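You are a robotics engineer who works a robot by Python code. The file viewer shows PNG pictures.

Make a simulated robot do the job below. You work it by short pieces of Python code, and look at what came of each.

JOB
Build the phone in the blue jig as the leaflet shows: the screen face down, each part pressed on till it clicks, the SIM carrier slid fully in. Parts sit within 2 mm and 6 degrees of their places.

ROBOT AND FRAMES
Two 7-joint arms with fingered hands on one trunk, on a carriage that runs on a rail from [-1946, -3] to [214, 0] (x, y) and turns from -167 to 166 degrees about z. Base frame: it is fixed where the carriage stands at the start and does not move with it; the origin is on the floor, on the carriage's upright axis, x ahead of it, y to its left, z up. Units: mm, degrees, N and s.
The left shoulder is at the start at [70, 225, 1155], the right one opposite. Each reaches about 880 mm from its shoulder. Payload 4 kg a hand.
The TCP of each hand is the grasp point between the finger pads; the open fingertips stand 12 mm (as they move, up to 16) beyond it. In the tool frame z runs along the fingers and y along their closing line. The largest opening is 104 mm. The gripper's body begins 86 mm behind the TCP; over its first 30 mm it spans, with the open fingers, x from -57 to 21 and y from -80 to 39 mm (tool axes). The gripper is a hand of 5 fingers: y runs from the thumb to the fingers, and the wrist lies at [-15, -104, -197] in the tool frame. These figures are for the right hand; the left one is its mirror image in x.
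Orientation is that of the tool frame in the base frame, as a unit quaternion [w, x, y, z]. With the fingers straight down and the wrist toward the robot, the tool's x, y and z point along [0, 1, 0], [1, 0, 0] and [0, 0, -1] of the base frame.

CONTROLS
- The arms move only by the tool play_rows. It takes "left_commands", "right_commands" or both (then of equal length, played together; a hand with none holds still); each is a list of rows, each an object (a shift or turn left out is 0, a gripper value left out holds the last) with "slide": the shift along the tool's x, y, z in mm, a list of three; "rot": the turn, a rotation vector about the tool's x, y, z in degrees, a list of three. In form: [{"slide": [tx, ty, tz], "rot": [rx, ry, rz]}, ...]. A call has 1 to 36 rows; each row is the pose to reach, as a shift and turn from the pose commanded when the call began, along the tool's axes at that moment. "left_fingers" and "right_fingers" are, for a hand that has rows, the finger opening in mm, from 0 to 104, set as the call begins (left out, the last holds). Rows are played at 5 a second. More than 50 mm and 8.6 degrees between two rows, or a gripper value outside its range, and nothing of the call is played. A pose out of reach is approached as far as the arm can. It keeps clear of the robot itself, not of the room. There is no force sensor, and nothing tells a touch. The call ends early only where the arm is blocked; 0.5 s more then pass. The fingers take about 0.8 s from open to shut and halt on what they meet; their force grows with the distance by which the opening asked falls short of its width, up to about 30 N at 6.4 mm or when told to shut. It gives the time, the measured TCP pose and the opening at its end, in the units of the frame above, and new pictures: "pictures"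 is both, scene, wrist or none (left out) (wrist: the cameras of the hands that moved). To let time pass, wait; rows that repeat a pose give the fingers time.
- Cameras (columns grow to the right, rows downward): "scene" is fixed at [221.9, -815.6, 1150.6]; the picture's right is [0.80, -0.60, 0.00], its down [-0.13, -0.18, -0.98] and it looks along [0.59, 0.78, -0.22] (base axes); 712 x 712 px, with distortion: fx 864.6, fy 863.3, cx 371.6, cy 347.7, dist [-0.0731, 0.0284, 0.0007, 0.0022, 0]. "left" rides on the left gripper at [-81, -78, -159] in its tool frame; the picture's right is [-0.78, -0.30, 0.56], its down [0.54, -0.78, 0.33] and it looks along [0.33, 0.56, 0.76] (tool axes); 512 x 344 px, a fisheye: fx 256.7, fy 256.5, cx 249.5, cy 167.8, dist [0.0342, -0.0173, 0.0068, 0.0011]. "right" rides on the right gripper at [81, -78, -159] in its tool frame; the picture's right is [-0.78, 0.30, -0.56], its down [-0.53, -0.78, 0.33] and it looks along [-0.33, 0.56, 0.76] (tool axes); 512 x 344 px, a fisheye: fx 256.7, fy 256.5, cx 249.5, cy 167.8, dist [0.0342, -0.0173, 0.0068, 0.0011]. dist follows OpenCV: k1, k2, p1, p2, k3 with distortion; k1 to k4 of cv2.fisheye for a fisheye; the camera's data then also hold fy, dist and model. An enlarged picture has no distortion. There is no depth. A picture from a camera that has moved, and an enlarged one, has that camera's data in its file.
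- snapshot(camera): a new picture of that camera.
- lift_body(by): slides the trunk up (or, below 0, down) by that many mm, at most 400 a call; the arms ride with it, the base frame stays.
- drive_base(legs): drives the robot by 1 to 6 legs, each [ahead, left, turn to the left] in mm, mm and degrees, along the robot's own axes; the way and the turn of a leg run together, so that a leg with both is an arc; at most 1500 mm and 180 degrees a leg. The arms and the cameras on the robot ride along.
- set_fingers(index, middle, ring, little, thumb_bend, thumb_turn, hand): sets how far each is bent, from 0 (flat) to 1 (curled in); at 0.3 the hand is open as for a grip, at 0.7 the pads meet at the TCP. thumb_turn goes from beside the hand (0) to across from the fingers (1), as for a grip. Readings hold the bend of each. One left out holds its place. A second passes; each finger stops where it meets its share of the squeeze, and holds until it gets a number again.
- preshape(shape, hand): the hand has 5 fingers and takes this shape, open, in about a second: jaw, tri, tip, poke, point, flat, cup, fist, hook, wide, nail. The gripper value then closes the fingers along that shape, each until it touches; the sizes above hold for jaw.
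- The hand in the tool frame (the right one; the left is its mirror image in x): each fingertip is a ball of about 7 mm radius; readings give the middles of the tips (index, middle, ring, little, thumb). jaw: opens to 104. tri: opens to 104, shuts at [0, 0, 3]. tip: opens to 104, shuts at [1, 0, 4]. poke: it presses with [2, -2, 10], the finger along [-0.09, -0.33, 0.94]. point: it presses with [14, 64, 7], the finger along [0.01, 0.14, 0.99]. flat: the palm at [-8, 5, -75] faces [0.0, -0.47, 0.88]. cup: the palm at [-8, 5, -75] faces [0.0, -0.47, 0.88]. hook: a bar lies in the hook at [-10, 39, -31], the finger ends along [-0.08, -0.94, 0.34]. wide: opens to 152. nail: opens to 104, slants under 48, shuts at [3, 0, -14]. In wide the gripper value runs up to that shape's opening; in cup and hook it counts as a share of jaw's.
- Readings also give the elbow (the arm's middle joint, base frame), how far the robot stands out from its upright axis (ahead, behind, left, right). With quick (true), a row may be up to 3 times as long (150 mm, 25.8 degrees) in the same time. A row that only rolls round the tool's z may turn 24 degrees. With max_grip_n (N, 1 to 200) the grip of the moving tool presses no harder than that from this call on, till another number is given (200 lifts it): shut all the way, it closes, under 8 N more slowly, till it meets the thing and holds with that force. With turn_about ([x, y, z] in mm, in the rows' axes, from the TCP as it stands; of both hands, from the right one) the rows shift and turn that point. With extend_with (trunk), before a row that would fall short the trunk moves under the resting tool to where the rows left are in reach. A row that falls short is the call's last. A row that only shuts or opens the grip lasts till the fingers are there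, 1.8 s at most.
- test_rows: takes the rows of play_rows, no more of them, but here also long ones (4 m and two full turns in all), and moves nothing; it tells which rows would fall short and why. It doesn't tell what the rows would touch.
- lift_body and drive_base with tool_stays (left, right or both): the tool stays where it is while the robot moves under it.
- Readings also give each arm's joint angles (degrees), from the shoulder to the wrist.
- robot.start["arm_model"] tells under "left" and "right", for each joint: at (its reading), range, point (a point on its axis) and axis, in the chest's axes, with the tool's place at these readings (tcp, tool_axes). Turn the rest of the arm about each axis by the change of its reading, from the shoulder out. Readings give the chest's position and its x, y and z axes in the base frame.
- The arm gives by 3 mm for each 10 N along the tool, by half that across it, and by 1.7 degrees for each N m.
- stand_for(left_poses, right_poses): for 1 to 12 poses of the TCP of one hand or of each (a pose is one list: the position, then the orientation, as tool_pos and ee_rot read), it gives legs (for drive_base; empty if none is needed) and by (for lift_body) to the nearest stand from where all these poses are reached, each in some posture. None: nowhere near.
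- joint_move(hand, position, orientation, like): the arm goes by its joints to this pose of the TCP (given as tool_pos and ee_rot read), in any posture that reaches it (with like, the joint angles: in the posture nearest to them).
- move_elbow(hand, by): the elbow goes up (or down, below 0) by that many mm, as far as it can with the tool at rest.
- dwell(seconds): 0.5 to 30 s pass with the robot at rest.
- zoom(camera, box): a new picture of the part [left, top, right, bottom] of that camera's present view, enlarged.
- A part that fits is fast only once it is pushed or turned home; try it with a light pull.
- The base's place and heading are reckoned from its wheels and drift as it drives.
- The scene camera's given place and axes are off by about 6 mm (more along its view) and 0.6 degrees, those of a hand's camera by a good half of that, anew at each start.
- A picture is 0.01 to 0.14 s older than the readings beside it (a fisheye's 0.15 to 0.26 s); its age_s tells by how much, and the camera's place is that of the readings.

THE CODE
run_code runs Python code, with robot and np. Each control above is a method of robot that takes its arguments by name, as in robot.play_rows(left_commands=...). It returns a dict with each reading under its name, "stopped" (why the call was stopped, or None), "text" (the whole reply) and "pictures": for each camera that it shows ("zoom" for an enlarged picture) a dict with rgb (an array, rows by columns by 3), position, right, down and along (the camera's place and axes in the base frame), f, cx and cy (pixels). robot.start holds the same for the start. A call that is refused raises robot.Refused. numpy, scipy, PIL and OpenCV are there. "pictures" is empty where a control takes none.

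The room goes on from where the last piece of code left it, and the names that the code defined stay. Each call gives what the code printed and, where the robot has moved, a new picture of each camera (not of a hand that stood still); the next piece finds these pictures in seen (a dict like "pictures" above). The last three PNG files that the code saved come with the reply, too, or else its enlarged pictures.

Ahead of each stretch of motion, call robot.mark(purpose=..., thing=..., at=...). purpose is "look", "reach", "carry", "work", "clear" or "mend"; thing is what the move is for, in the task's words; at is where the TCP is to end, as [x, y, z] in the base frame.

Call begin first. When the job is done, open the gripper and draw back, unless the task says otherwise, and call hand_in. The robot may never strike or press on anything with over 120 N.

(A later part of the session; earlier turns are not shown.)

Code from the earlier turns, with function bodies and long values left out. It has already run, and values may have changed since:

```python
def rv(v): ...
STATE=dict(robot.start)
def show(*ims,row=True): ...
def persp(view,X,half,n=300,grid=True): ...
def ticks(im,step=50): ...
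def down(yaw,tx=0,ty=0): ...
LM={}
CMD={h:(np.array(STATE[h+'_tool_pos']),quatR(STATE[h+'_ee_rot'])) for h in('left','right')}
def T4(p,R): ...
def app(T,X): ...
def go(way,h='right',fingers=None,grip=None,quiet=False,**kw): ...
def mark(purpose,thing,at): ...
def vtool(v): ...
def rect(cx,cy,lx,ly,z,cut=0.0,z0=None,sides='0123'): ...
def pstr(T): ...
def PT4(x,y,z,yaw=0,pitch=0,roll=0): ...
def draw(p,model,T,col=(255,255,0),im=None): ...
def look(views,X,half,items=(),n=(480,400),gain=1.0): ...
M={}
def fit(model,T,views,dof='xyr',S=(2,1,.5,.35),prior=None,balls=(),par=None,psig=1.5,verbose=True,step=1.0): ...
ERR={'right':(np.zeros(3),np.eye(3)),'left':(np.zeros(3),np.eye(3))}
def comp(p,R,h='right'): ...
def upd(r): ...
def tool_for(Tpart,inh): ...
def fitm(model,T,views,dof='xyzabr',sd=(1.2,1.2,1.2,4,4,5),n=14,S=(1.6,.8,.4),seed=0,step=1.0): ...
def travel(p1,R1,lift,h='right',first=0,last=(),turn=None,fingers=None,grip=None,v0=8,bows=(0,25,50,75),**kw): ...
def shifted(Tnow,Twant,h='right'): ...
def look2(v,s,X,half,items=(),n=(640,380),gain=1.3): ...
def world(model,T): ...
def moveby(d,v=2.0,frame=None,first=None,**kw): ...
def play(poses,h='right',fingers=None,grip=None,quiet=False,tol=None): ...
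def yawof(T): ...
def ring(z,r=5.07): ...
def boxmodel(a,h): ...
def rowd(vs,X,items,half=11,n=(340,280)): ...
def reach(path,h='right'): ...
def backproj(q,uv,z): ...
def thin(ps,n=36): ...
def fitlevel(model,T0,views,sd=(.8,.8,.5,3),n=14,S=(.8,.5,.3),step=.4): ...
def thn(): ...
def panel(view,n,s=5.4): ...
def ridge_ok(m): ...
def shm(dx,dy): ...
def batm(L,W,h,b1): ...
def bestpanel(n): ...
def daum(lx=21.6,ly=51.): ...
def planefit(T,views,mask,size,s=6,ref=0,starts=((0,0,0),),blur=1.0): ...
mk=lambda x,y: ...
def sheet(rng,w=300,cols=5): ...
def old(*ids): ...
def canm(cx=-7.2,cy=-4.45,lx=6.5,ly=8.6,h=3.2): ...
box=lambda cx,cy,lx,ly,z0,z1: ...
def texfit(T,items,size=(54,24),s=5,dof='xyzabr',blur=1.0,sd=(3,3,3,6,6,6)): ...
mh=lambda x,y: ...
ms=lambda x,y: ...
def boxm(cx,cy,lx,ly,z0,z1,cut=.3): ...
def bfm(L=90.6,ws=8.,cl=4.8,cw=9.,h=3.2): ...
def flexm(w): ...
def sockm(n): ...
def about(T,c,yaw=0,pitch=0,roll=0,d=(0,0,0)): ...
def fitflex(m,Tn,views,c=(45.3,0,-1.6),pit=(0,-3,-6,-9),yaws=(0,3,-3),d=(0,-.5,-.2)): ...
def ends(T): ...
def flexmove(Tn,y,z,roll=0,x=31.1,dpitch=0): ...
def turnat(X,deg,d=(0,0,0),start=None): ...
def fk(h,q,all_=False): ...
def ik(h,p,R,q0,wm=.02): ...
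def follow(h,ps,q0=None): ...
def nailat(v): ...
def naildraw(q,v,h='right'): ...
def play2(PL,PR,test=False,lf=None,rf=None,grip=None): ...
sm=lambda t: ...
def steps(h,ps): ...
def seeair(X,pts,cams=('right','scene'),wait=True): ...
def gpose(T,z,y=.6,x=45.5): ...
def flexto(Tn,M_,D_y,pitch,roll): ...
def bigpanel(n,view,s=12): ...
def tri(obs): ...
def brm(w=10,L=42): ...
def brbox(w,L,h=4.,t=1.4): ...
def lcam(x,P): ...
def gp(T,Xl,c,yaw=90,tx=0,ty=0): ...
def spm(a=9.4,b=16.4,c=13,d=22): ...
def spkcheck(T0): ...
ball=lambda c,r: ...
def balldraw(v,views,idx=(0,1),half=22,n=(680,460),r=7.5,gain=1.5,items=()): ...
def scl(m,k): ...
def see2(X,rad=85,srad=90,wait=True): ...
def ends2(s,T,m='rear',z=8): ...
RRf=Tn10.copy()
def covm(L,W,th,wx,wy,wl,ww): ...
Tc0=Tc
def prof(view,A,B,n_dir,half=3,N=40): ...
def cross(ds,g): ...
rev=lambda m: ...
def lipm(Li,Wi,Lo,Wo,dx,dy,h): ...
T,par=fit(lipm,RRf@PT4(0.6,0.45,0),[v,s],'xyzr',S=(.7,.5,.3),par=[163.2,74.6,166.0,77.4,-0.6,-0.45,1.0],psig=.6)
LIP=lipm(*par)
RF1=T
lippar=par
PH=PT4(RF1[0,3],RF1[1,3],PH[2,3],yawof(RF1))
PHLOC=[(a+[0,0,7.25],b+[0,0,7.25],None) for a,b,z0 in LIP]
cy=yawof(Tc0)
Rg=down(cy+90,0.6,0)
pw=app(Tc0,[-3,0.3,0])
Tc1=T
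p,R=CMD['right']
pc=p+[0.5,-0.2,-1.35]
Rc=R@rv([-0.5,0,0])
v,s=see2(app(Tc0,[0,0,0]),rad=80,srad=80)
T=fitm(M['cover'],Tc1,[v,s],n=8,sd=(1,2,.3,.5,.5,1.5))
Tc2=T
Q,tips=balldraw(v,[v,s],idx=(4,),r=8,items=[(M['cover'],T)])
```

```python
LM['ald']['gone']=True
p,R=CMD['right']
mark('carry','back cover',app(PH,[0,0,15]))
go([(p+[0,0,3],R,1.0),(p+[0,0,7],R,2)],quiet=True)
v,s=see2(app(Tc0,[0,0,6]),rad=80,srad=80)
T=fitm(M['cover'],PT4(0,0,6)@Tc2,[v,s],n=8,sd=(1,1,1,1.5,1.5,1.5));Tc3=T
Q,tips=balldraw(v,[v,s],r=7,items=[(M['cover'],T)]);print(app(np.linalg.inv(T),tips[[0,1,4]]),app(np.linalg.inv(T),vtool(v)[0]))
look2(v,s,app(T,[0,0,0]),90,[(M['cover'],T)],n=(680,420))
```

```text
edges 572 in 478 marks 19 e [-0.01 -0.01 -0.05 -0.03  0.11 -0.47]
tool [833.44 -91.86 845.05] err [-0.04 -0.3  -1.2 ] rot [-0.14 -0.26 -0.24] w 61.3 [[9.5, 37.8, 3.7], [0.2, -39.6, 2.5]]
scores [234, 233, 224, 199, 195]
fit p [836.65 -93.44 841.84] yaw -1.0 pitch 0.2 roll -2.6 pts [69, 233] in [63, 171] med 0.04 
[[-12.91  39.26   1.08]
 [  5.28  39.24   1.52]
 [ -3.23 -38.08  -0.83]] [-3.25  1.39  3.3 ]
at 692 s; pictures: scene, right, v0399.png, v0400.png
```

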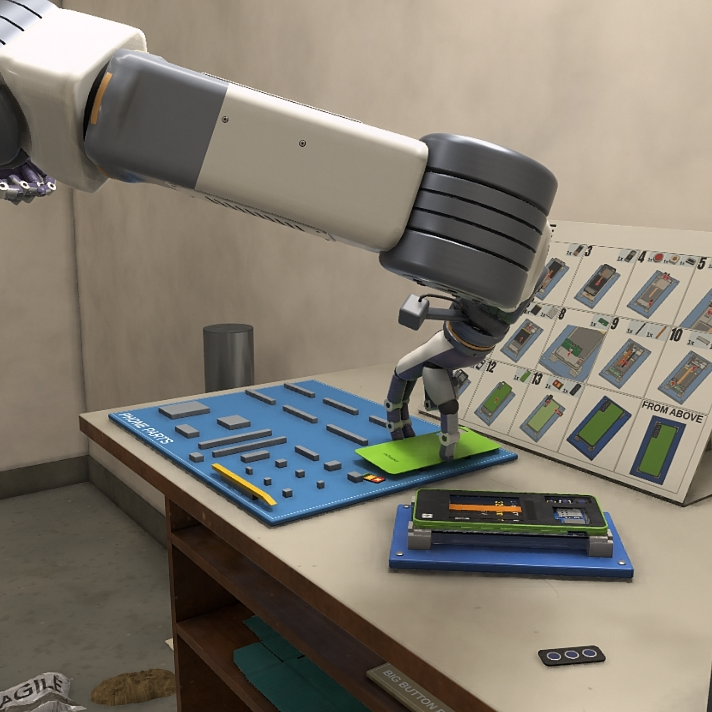

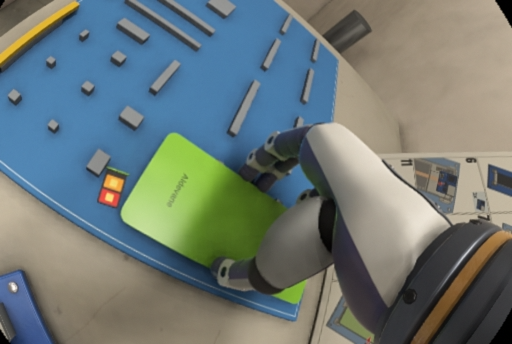

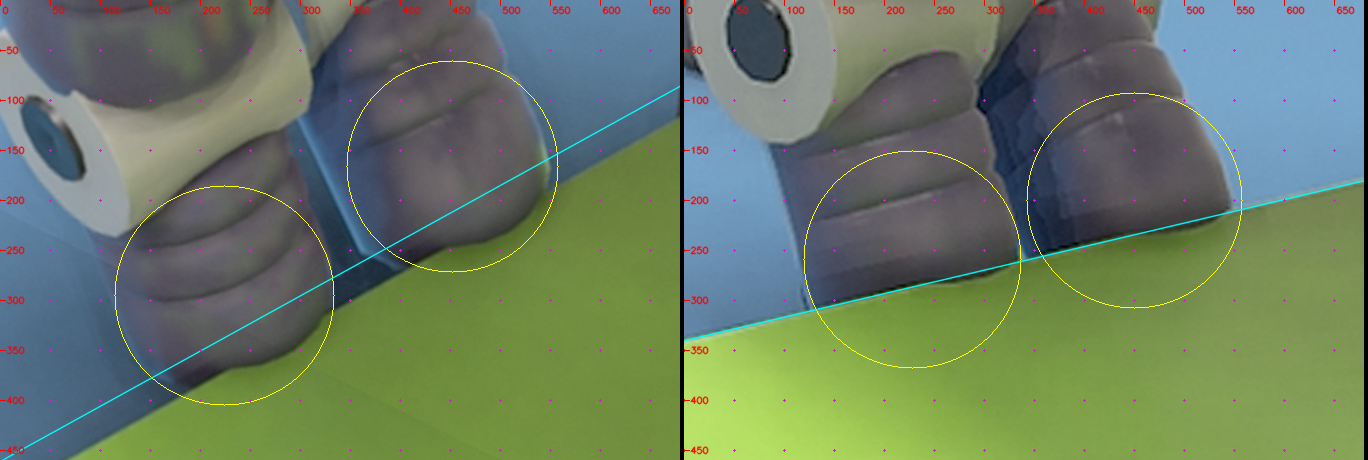

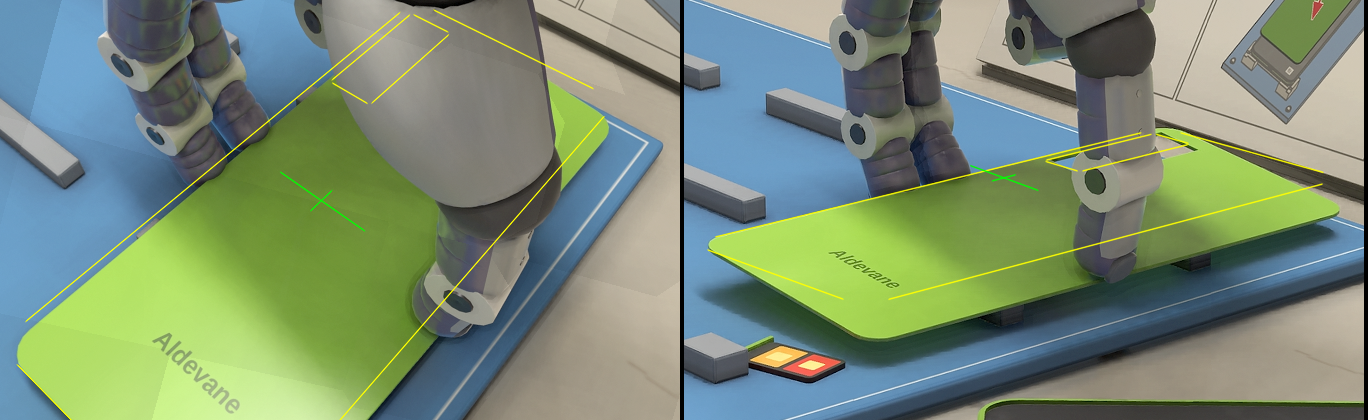

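```python
T=fitm(M['cover'],PT4(836.6,-95,838.3,-1,0,4.8),[v,s],n=12,sd=(1,1,1,1,1,1));Tc3=T
Q,tips=balldraw(v,[v,s],idx=(4,),r=8,items=[(M['cover'],T)]);print(app(np.linalg.inv(T),tips[[0,1,4]]),app(np.linalg.inv(T),vtool(v)[0]))
print(app(T,[[-33,37,0],[33,37,0],[-33,-37,0],[33,-37,0]]))
look2(v,s,app(T,[0,0,0]),90,[(M['cover'],T)],n=(680,420))
```

```text
scores [551, 551, 550, 550, 550]
fit p [836.67 -96.50 838.31] yaw -0.9 pitch 0.0 roll 5.1 pts [222, 406] in [213, 345] med 0.03 
[[-12.94  42.44  -0.89]
 [  5.26  42.44  -0.5 ]
 [ -3.35 -34.48   7.51]] [-3.32  5.18  6.34]
[[ 804.26  -59.13  841.6 ]
 [ 870.25  -60.17  841.58]
 [ 803.1  -132.83  835.04]
 [ 869.09 -133.87  835.01]]
at 692 s; pictures: v0401.png, v0402.png
```

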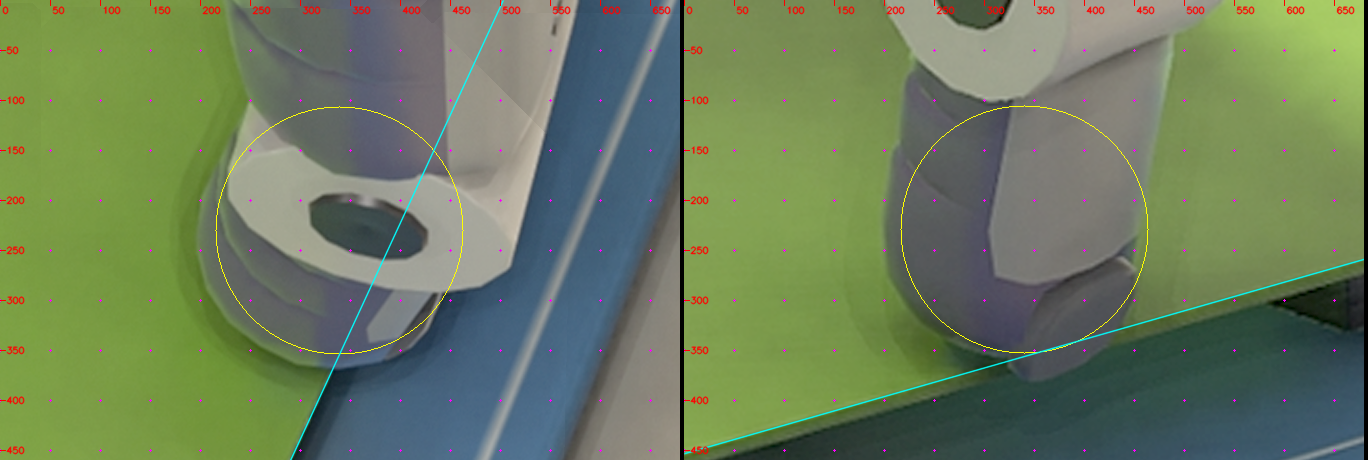

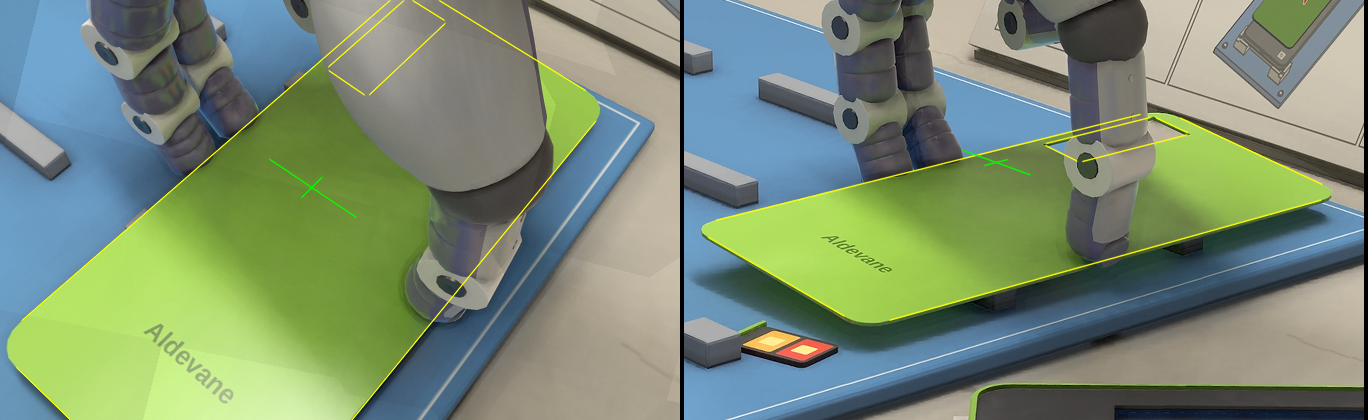

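```python
p,R=CMD['right']
INH0=np.linalg.inv(T4(*vtool(v)))@Tc3
go([(p+[0,0,2.4],R,0.8),(p+[0,0,7],R,1.6)],quiet=True)
v,s=see2(app(Tc3,[0,0,7]),rad=80,srad=80)
T=fitm(M['cover'],PT4(0,0,7)@Tc3,[v,s],n=8,sd=(1,1,1,1.5,1.5,1.5));Tc4=T
INH=np.linalg.inv(T4(*vtool(v)))@T;print(pstr(np.linalg.inv(INH0)@INH))
Q,tips=balldraw(v,[v,s],idx=(4,),r=8,half=14,items=[(M['cover'],T)]);print(app(np.linalg.inv(T),tips[[0,1,4]]))
look2(v,s,app(T,[0,0,0]),90,[(M['cover'],T)],n=(680,420))
```

```text
edges 594 in 499 marks 19 e [ 0.08 -0.06 -0.05  0.74  0.68  0.07]
tool [833.66 -91.67 852.18] err [ 0.18 -0.11 -1.07] rot [-0.1  -0.26 -0.22] w 61.3 [[9.5, 37.8, 3.7], [0.2, -39.6, 2.5]]
scores [563, 563, 563, 554, 486]
fit p [836.94 -96.25 845.27] yaw -0.7 pitch -1.0 roll 5.2 pts [223, 421] in [206, 355] med 0.03 
p [0.05 0.04 -0.19] yaw 0.2 pitch -1.0 roll 0.1
[[-12.83  42.45  -0.53]
 [  5.37  42.39  -0.45]
 [ -3.4  -34.49   7.81]]
at 694 s; pictures: scene, right, v0403.png, v0404.png
```

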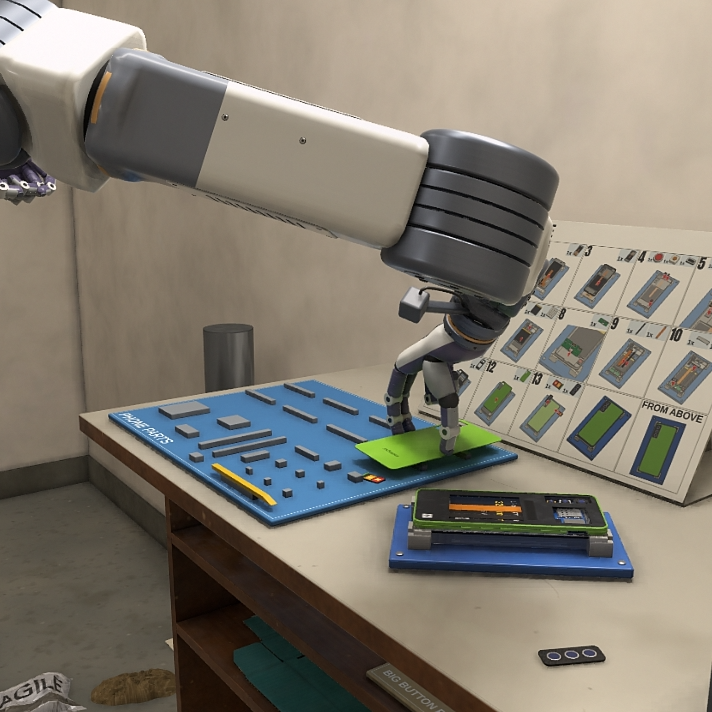

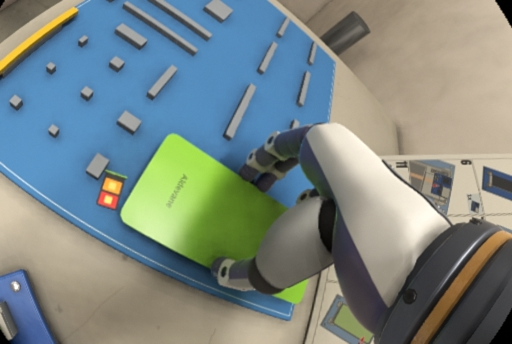

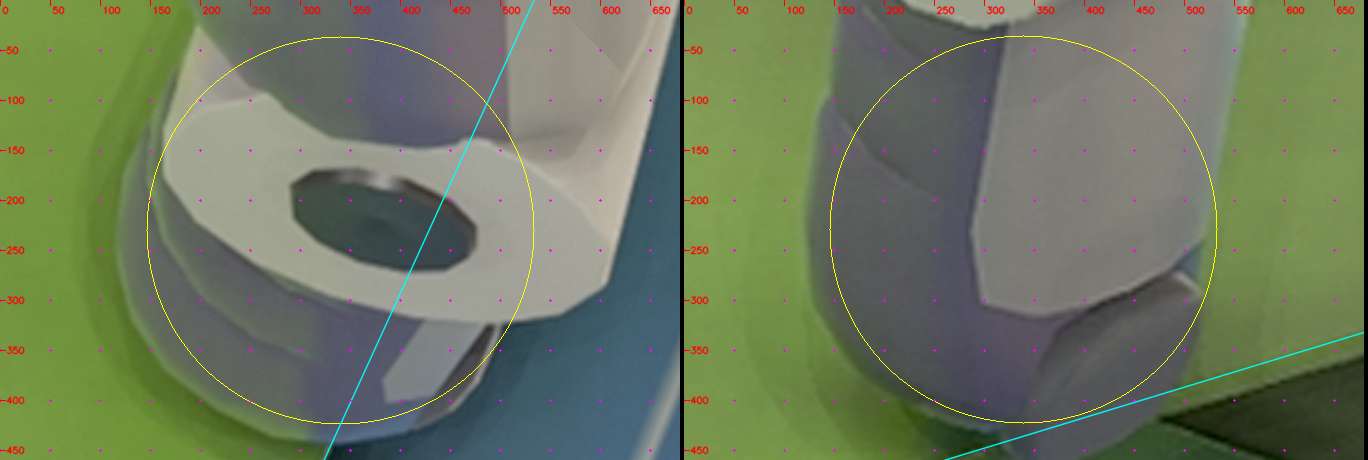

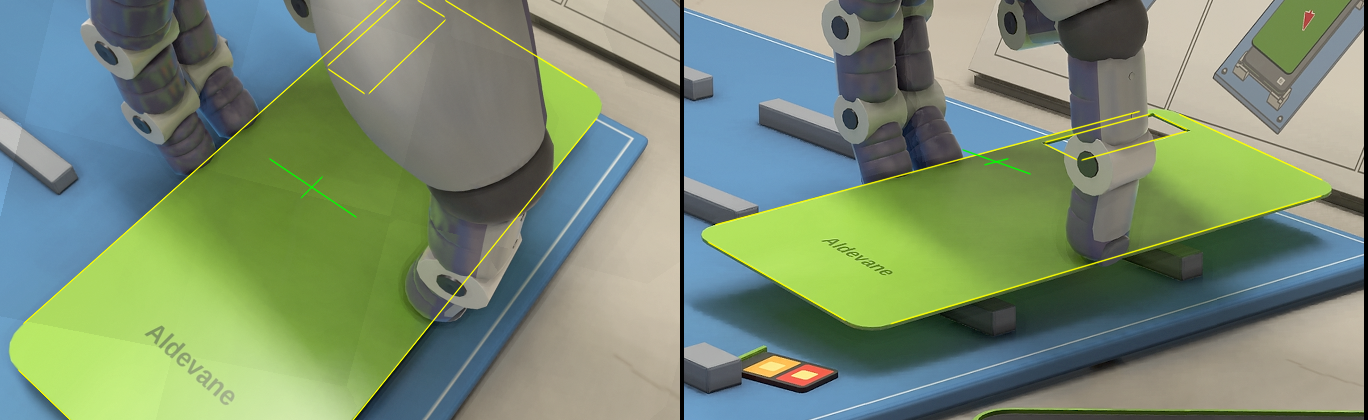

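```python
va,sa=v,s
upd(robot.dwell(seconds=2))
v,s=see2(app(Tc3,[0,0,7]),rad=80,srad=80,wait=False)
T=fit(M['cover'],Tc4,[v,s],'xyzabr',S=(.5,.3));print(pstr(np.linalg.inv(INH)@np.linalg.inv(T4(*vtool(v)))@T))
p,R=vtool(v);th=p+R@STATE['right_fingertips'][4]
ims=[]
for w_ in(sa,s):
    q=persp(w_,th+[0,-2,-7],9,(680,420));a=q['rgb'].astype(float);q['rgb']=(255*np.clip(a/a.max(),0,1)**.7).astype(np.uint8);ims.append(ticks(q['rgb']))
show(*ims)
Q,tips=balldraw(v,[v,s],idx=(4,),r=8,items=[(M['cover'],T)])
```

```text
edges 591 in 504 marks 19 e [ 0.07 -0.05 -0.07  0.72  0.6   0.01]
tool [833.63 -91.7  852.01] err [ 0.15 -0.14 -1.24] rot [-0.11 -0.25 -0.23] w 61.3 [[9.5, 37.8, 3.7], [0.5, -39.2, 3.2]]
fit p [836.66 -96.33 845.08] yaw -1.1 pitch -1.1 roll 5.3 pts [229, 421] in [212, 354] med 0.03 
p [-0.24 -0.04 -0.02] yaw -0.3 pitch -0.1 roll 0.1
at 696 s; pictures: scene, v0405.png, v0406.png
```

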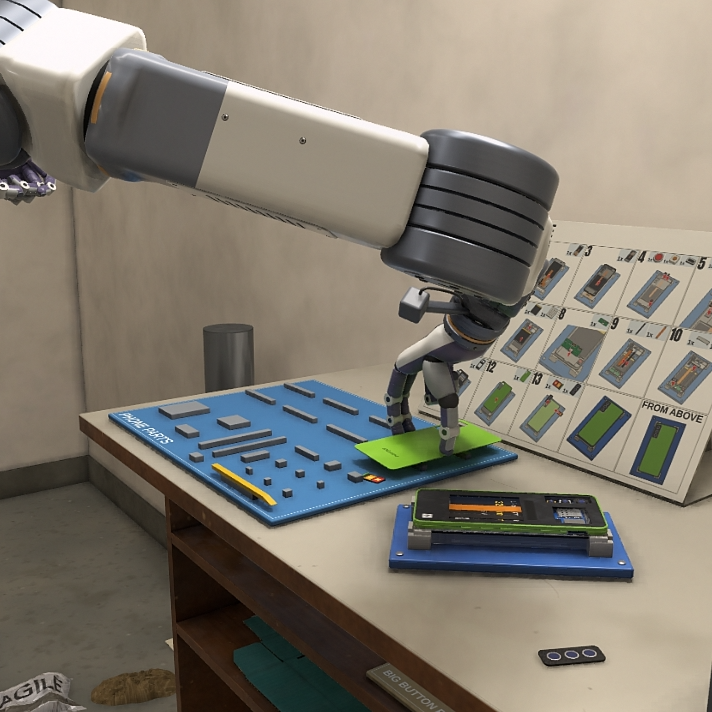

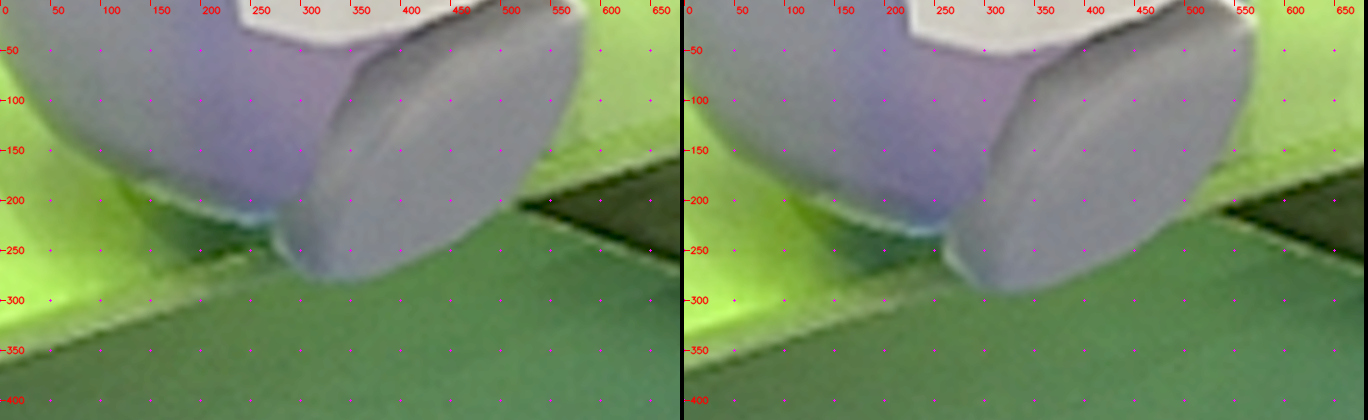

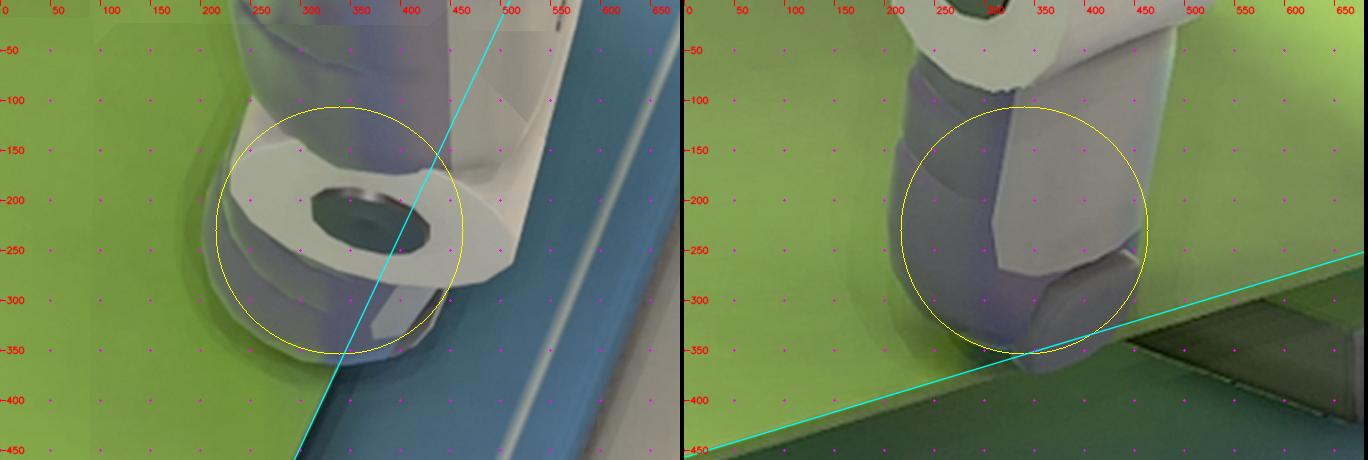

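```python
INH=np.linalg.inv(T4(*vtool(v)))@T
Tw=PH@PT4(0,-0.1,17.5,0,0,5.0)
ERR['right']=(np.array([-0.3,-0.3,-0.3]),np.eye(3))
pt,Rt=comp(*tool_for(Tw,INH))
mark('carry','back cover',pt+[0,0,-6])
travel(pt+[0,0,4],Rt,884,first=5,v0=2.5,last=[(pt,Rt,2)],vmax=16,wmax=3.5)
v,s=see2(app(PH,[0,0,14]))
T=fitm(M['cover'],Tw,[v,s],n=8,sd=(1,1,1,1.5,1.5,1));Tc5=T
print(pstr(np.linalg.inv(PH)@T));print(pstr(np.linalg.inv(INH)@np.linalg.inv(T4(*vtool(v)))@T))
look2(v,s,app(PH,[0,0,14]),95,[(M['cover'],T),(PHLOC[:7],PH)],n=(680,480))
```

```text
t 700.4 right at [ 752.4 -298.2  871.7] err [-0.7   0.79 -1.39] rot err [-0.05 -0.2  -0.09] w 61.3 tips [9.5, 37.8, 3.7] [0.5, -39.2, 3.2]
edges 98 in 58 marks 29 e [-0.04 -0.04  0.04  0.08 -1.12  0.24]
tool [ 752.39 -299.11  871.86] err [-0.71 -0.12 -1.23] rot [-0.12 -0.23 -0.02] w 61.3 [[9.5, 37.8, 3.7], [0.5, -39.2, 3.2]]
scores [607, 607, 607, 607, 606]
fit p [751.58 -304.55 864.67] yaw -42.2 pitch -0.3 roll 5.3 pts [227, 471] in [215, 410] med 0.04 
p [-0.36 -0.21 16.40] yaw 0.1 pitch -0.3 roll 5.3
p [0.02 0.01 -0.17] yaw 0.1 pitch -0.0 roll 0.2
at 701 s; pictures: scene, right, v0407.png
```

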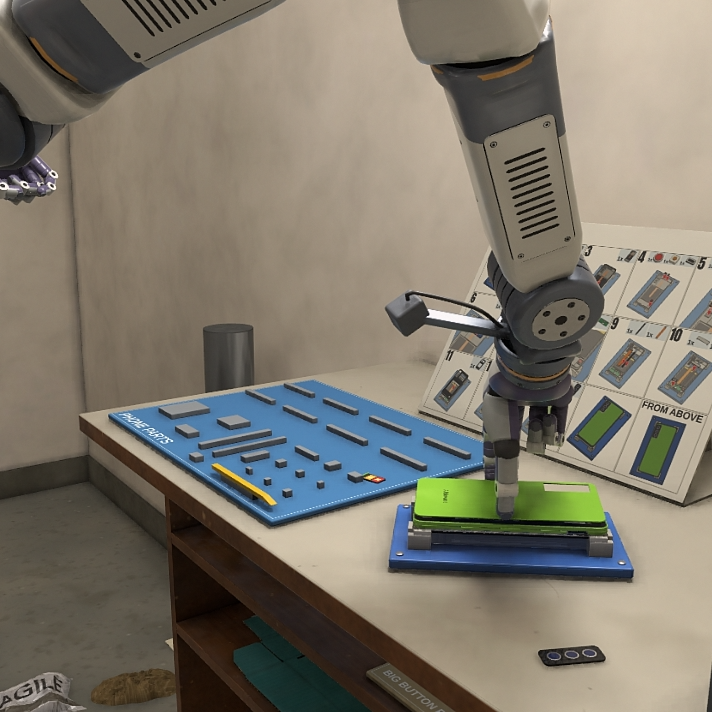

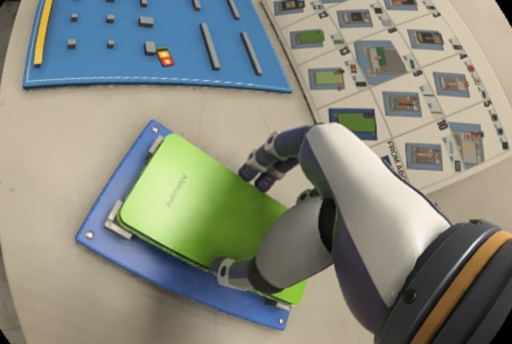

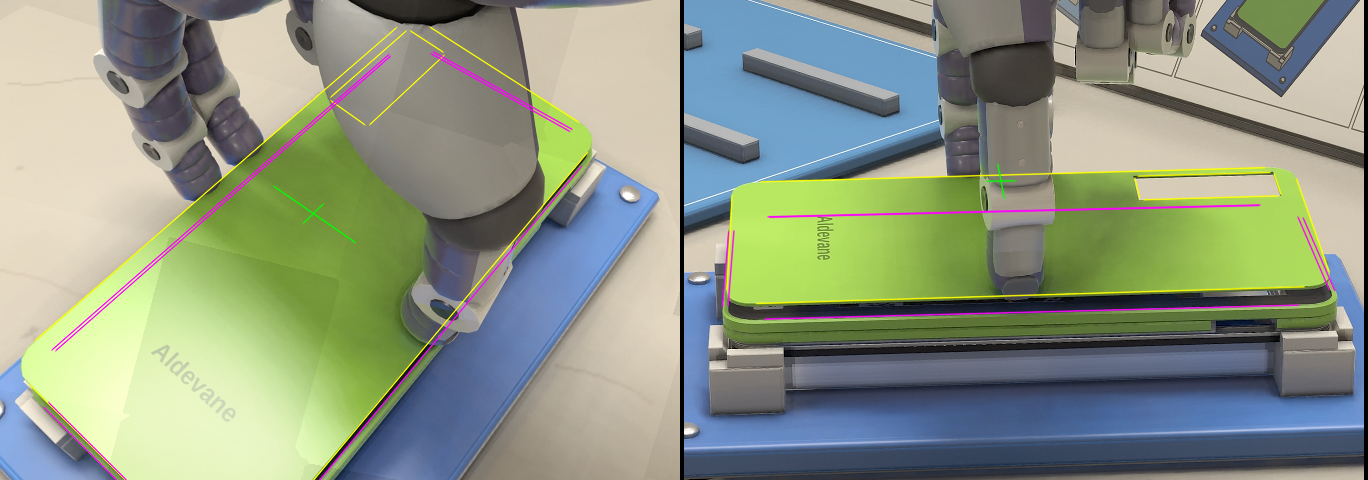

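```python
ro=4.6
Tw=PH@PT4(0,-0.15,8.12+0.35+1.0+37*np.sin(np.radians(ro)),0,0,ro)
p3,R3=shifted(Tc5,Tw)
mark('carry','back cover',p3)
go([(p3+[0,0,1.2],R3,1.4),(p3,R3,0.7)],wmax=.6,quiet=True)
v,s=see2(app(PH,[0,0,12]))
T=fitm(M['cover'],Tw,[v,s],n=6,sd=(.5,.5,.5,.6,.5,.3));Tc6=T
print(pstr(np.linalg.inv(PH)@T));print(pstr(np.linalg.inv(INH)@np.linalg.inv(T4(*vtool(v)))@T))
print(app(np.linalg.inv(PH)@T,[[-72,-37,0],[72,-37,0],[-72,37,0],[72,37,0]]))
def corners(v,s,T=None,half=11,z=8.5,gain=1.2):
    ims=[]
    for w_,X in((s,[-76,-33,z]),(s,[-3,-37,z]),(s,[76,-33,z]),(v,[-77,-31,z]),(v,[-77,31,z]),(v,[77,-31,z])):
        q=persp(w_,app(PH,X),half,(450,300));q['rgb']=(255*(q['rgb']/255.)**(1/gain)).astype(np.uint8)
        if T is not None: draw(q,M['cover'],T,(255,0,0));draw(q,PHLOC[:4],PH,(0,0,255))
        ims.append(q['rgb'])
    show(np.hstack(ims[:3]),np.hstack(ims[3:]),row=False)
corners(v,s,T)
```

```text
edges 101 in 54 marks 28 e [ 0.07  0.05  0.01  0.07 -0.35 -0.33]
tool [ 753.25 -299.31  868.05] err [-0.27 -0.17 -1.02] rot [ 0.11 -0.16  0.08] w 61.3 [[9.5, 37.8, 3.7], [0.5, -39.2, 3.2]]
scores [618, 615, 615, 520, 514]
fit p [752.34 -304.74 860.91] yaw -42.2 pitch 0.1 roll 4.7 pts [223, 471] in [211, 437] med 0.03 
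p [0.33 0.16 12.64] yaw 0.1 pitch 0.1 roll 4.7
p [0.00 0.03 -0.15] yaw 0.1 pitch -0.1 roll 0.2
[[-71.63 -36.81   9.77]
 [ 72.37 -36.62   9.47]
 [-71.71  36.94  15.82]
 [ 72.29  37.14  15.51]]
at 703 s; pictures: scene, right, v0408.png
```

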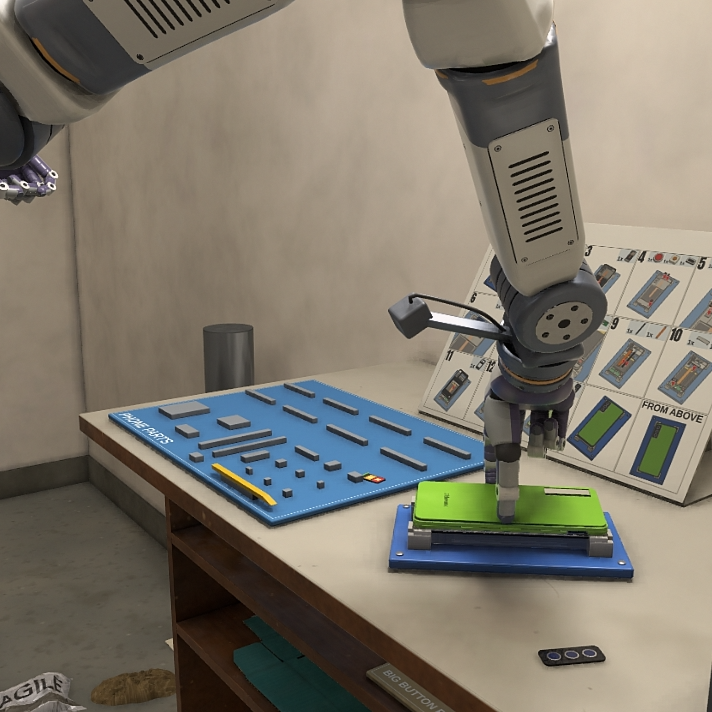

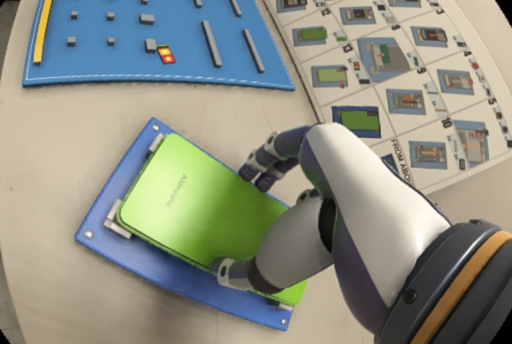

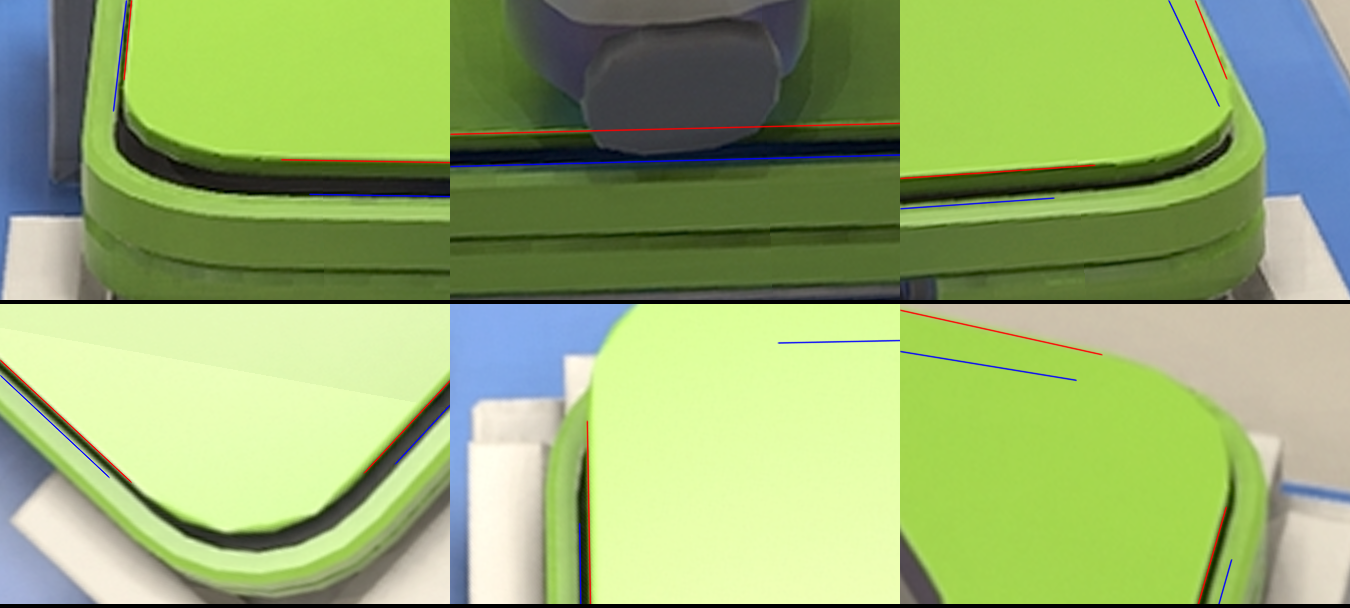

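```python
Li,Wi=lippar[:2];zl=7.25+.87
A_=lambda *a:np.array(a,float)
LIPV=[(A_(-70,-Wi/2,zl),A_(-15,-Wi/2,zl),None),(A_(30,-Wi/2,zl),A_(70,-Wi/2,zl),None),(A_(-Li/2,-27,zl),A_(-Li/2,15,zl),None),(A_(-lippar[2]/2,-27,zl-.3),A_(-lippar[2]/2,15,zl-.3),None)]
for vs_ in([v],[s],[v,s]):
    Pn=fit(LIPV,PH,vs_,'xyr',S=(.5,.35,.3),verbose=True);print(pstr(np.linalg.inv(PH)@Pn),'| cover',pstr(np.linalg.inv(Pn)@T))
for x0,x1 in((-70,-50),(-45,-25),(55,70)):
    ds,I=prof(v,app(PH,[x0,-37.45,zl]),app(PH,[x1,-37.45,zl]),PH[:3,1],half=2);print(x0,np.round(I[::3,1]).astype(int))
print(np.round(ds[::3],2))
```

```text
fit p [752.16 -304.50 848.27] yaw -42.0 pitch 0.0 roll 0.0 pts [157] in [153] med 0.02 
p [0.03 0.22 0.00] yaw 0.3 pitch 0.0 roll 0.0 | cover p [0.30 -0.06 12.64] yaw -0.2 pitch 0.1 roll 4.7
fit p [752.07 -304.48 848.27] yaw -41.9 pitch 0.0 roll 0.0 pts [179] in [162] med 0.01 
p [-0.05 0.18 0.00] yaw 0.3 pitch 0.0 roll 0.0 | cover p [0.38 -0.01 12.64] yaw -0.3 pitch 0.1 roll 4.7
fit p [752.14 -304.49 848.27] yaw -42.0 pitch 0.0 roll 0.0 pts [157, 179] in [153, 167] med 0.02 
p [0.01 0.21 0.00] yaw 0.3 pitch 0.0 roll 0.0 | cover p [0.32 -0.05 12.64] yaw -0.2 pitch 0.1 roll 4.7
-70 [120 124 158 181 179 182 218 231 227 224 221 224 196  89  53  50  40  31  32 105 181 218 248 246 245 245 246]
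-45 [ 99 109 116 143 154 153 157 175 176 171 168 167 169 134  52  26  23  18  18  73 141 174 194 189 187 187 188]
55 [ 65  81  87 103 129 140 155 169 172 173 181 186 185 181 177 178 155  87  32  40 108 181 204 202 202 202 202]
[-2.   -1.85 -1.7  -1.55 -1.4  -1.25 -1.1  -0.95 -0.8  -0.65 -0.5  -0.35 -0.2  -0.05  0.1   0.25  0.4   0.55  0.7   0.85  1.    1.15  1.3   1.45  1.6   1.75
  1.9 ]
at 703 s; pictures: none, as the robot has not moved
```

```python
PH=Pn;PYAW=yawof(PH);PHM=world(PHLOC,PH)
Tw=PH@PT4(0,-0.2,12.25,0,0,4.7)
p3,R3=shifted(Tc6,Tw)
go([(p3,R3,0.35)],wmax=.3,quiet=True)
v,s=see2(app(PH,[0,0,12]))
T=fit(M['cover'],Tw,[v,s],'xyzabr',S=(.8,.5,.3));Tc7=T
Pn=fit(LIPV,PH,[v,s],'xyr',S=(.5,.35,.3),verbose=False);print(pstr(np.linalg.inv(PH)@Pn),'| cover',pstr(np.linalg.inv(Pn)@T))
print(app(np.linalg.inv(Pn)@T,[[-72,-37,0],[72,-37,0],[-72,37,0],[72,37,0]]))
corners(v,s,T)
```

```text
edges 102 in 53 marks 28 e [-0.07  0.02  0.07 -1.33 -0.2  -0.24]
tool [ 752.51 -298.83  868.1 ] err [-0.63  0.19 -0.58] rot [ 0.17 -0.06 -0.15] w 61.3 [[9.5, 37.8, 3.7], [0.5, -39.2, 3.2]]
fit p [751.62 -304.23 860.88] yaw -42.2 pitch 0.2 roll 4.7 pts [225, 476] in [213, 449] med 0.04 
p [-0.03 0.00 0.00] yaw -0.0 pitch 0.0 roll 0.0 | cover p [-0.53 -0.15 12.61] yaw -0.2 pitch 0.2 roll 4.7
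[[-72.66 -36.79   9.76]
 [ 71.34 -37.26   9.38]
 [-72.4   36.96  15.84]
 [ 71.6   36.48  15.46]]
at 704 s; pictures: scene, v0409.png
```

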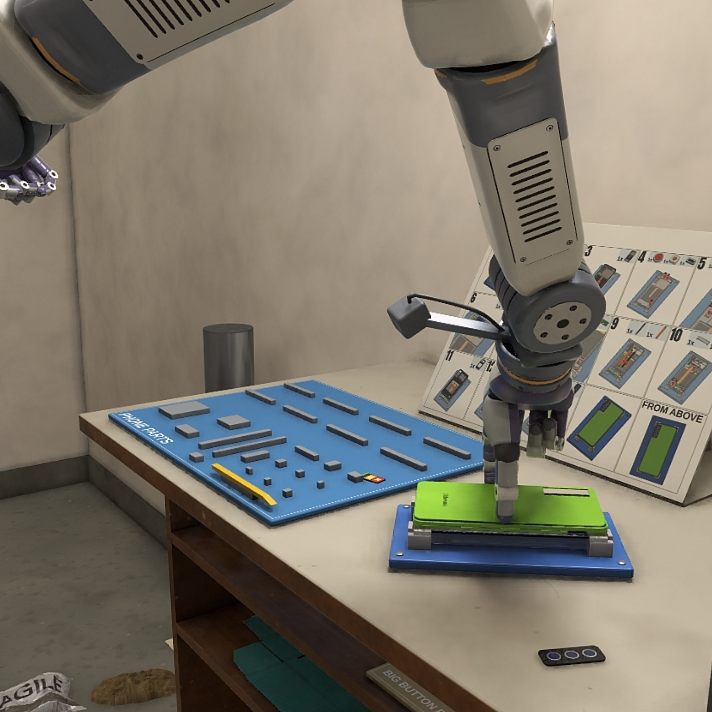

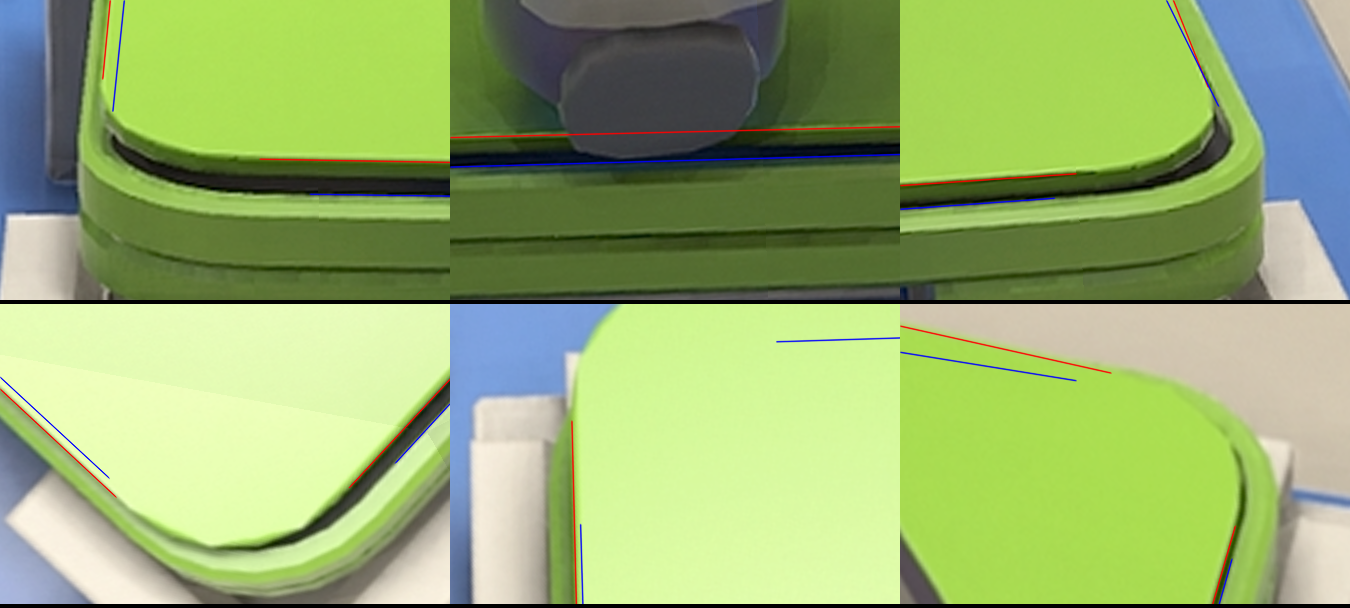

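```python
p3,R3=turnat(Tc7[:3,3],0.15,(0.3,0,-0.3))
go([(p3,R3,0.25)],wmax=.2,quiet=True)
def covlook(Tg):
    v,s=see2(app(PH,[0,0,12]))
    T=fit(M['cover'],Tg,[v,s],'xyzabr',S=(.8,.5,.3))
    Pn=fit(LIPV,PH,[v,s],'xyr',S=(.5,.35,.3),verbose=False);print(pstr(np.linalg.inv(PH)@Pn),'| cover',pstr(np.linalg.inv(Pn)@T))
    print(app(np.linalg.inv(Pn)@T,[[-72,-37,0],[72,-37,0],[-72,37,0],[72,37,0]]))
    corners(v,s,T);return v,s,T,Pn
v,s,Tc8,Pn=covlook(Tc7@PT4(.4,0,-.2))
```

```text
edges 103 in 60 marks 29 e [-0.01  0.01  0.04  0.18  0.04 -0.26]
tool [ 751.86 -299.59  868.05] err [-1.49 -0.37 -0.33] rot [ 0.18 -0.06 -0.31] w 61.3 [[9.5, 37.8, 3.7], [0.5, -39.2, 3.2]]
fit p [751.00 -305.03 860.89] yaw -42.2 pitch 0.1 roll 4.7 pts [220, 475] in [182, 439] med 0.04 
p [-0.13 -0.53 0.00] yaw -0.5 pitch 0.0 roll 0.0 | cover p [-0.35 -0.64 12.62] yaw 0.3 pitch 0.1 roll 4.7
[[-72.16 -37.89   9.76]
 [ 71.84 -37.14   9.43]
 [-72.53  35.86  15.82]
 [ 71.47  36.61  15.49]]
at 705 s; pictures: scene, v0410.png
```

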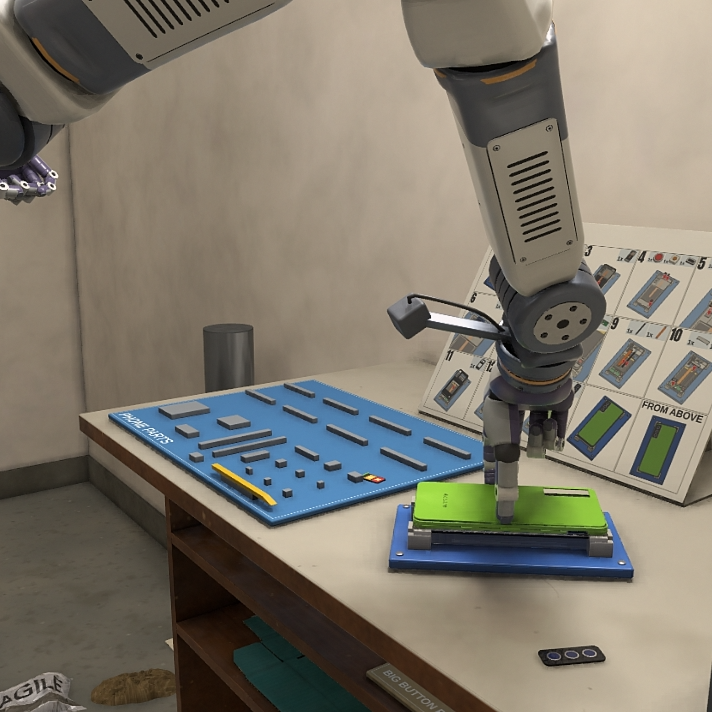

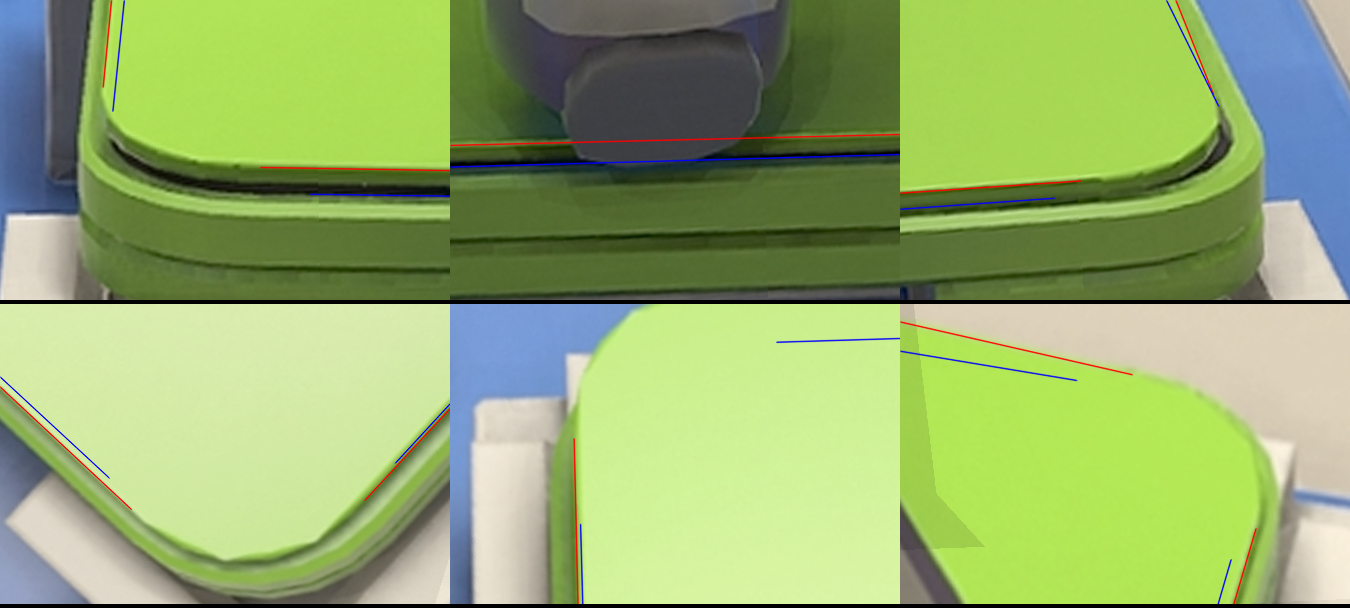

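```python
print(pstr(np.linalg.inv(PH)@Tc8))
moveby([0.4,0.9,0.0],v=0.5)
LIPO=[(A_(-70,-38.75,zl-3.6),A_(-15,-38.75,zl-3.6),None),LIPV[3]]
def covlook(Tg):
    v,s=see2(app(PH,[0,0,12]))
    T=fit(M['cover'],Tg,[v,s],'xyzabr',S=(1.2,.8,.5,.3))
    print('cover',pstr(np.linalg.inv(PH)@T))
    print(app(np.linalg.inv(PH)@T,[[-72,-37,0],[72,-37,0],[-72,37,0],[72,37,0]]))
    corners(v,s,T);return v,s,T
v,s,Tc9=covlook(Tc8@PT4(.4,0.9,0))
```

```text
p [-0.49 -1.16 12.62] yaw -0.2 pitch 0.1 roll 4.7
edges 100 in 54 marks 28 e [-0.03  0.01 -0.02 -0.27 -0.41  0.45]
tool [ 753.29 -299.33  867.09] err [-0.95 -0.52 -1.29] rot [ 0.17 -0.05 -0.3 ] w 61.3 [[9.8, 37.7, 4.0], [0.5, -39.2, 3.2]]
fit p [752.34 -304.76 859.96] yaw -42.2 pitch 0.1 roll 4.7 pts [228, 476] in [199, 445] med 0.03 
cover p [0.33 -0.06 11.70] yaw -0.3 pitch 0.1 roll 4.7
[[-71.84 -36.6    8.86]
 [ 72.15 -37.27   8.52]
 [-71.49  37.15  14.87]
 [ 72.51  36.48  14.53]]
at 706 s; pictures: scene, v0411.png
```

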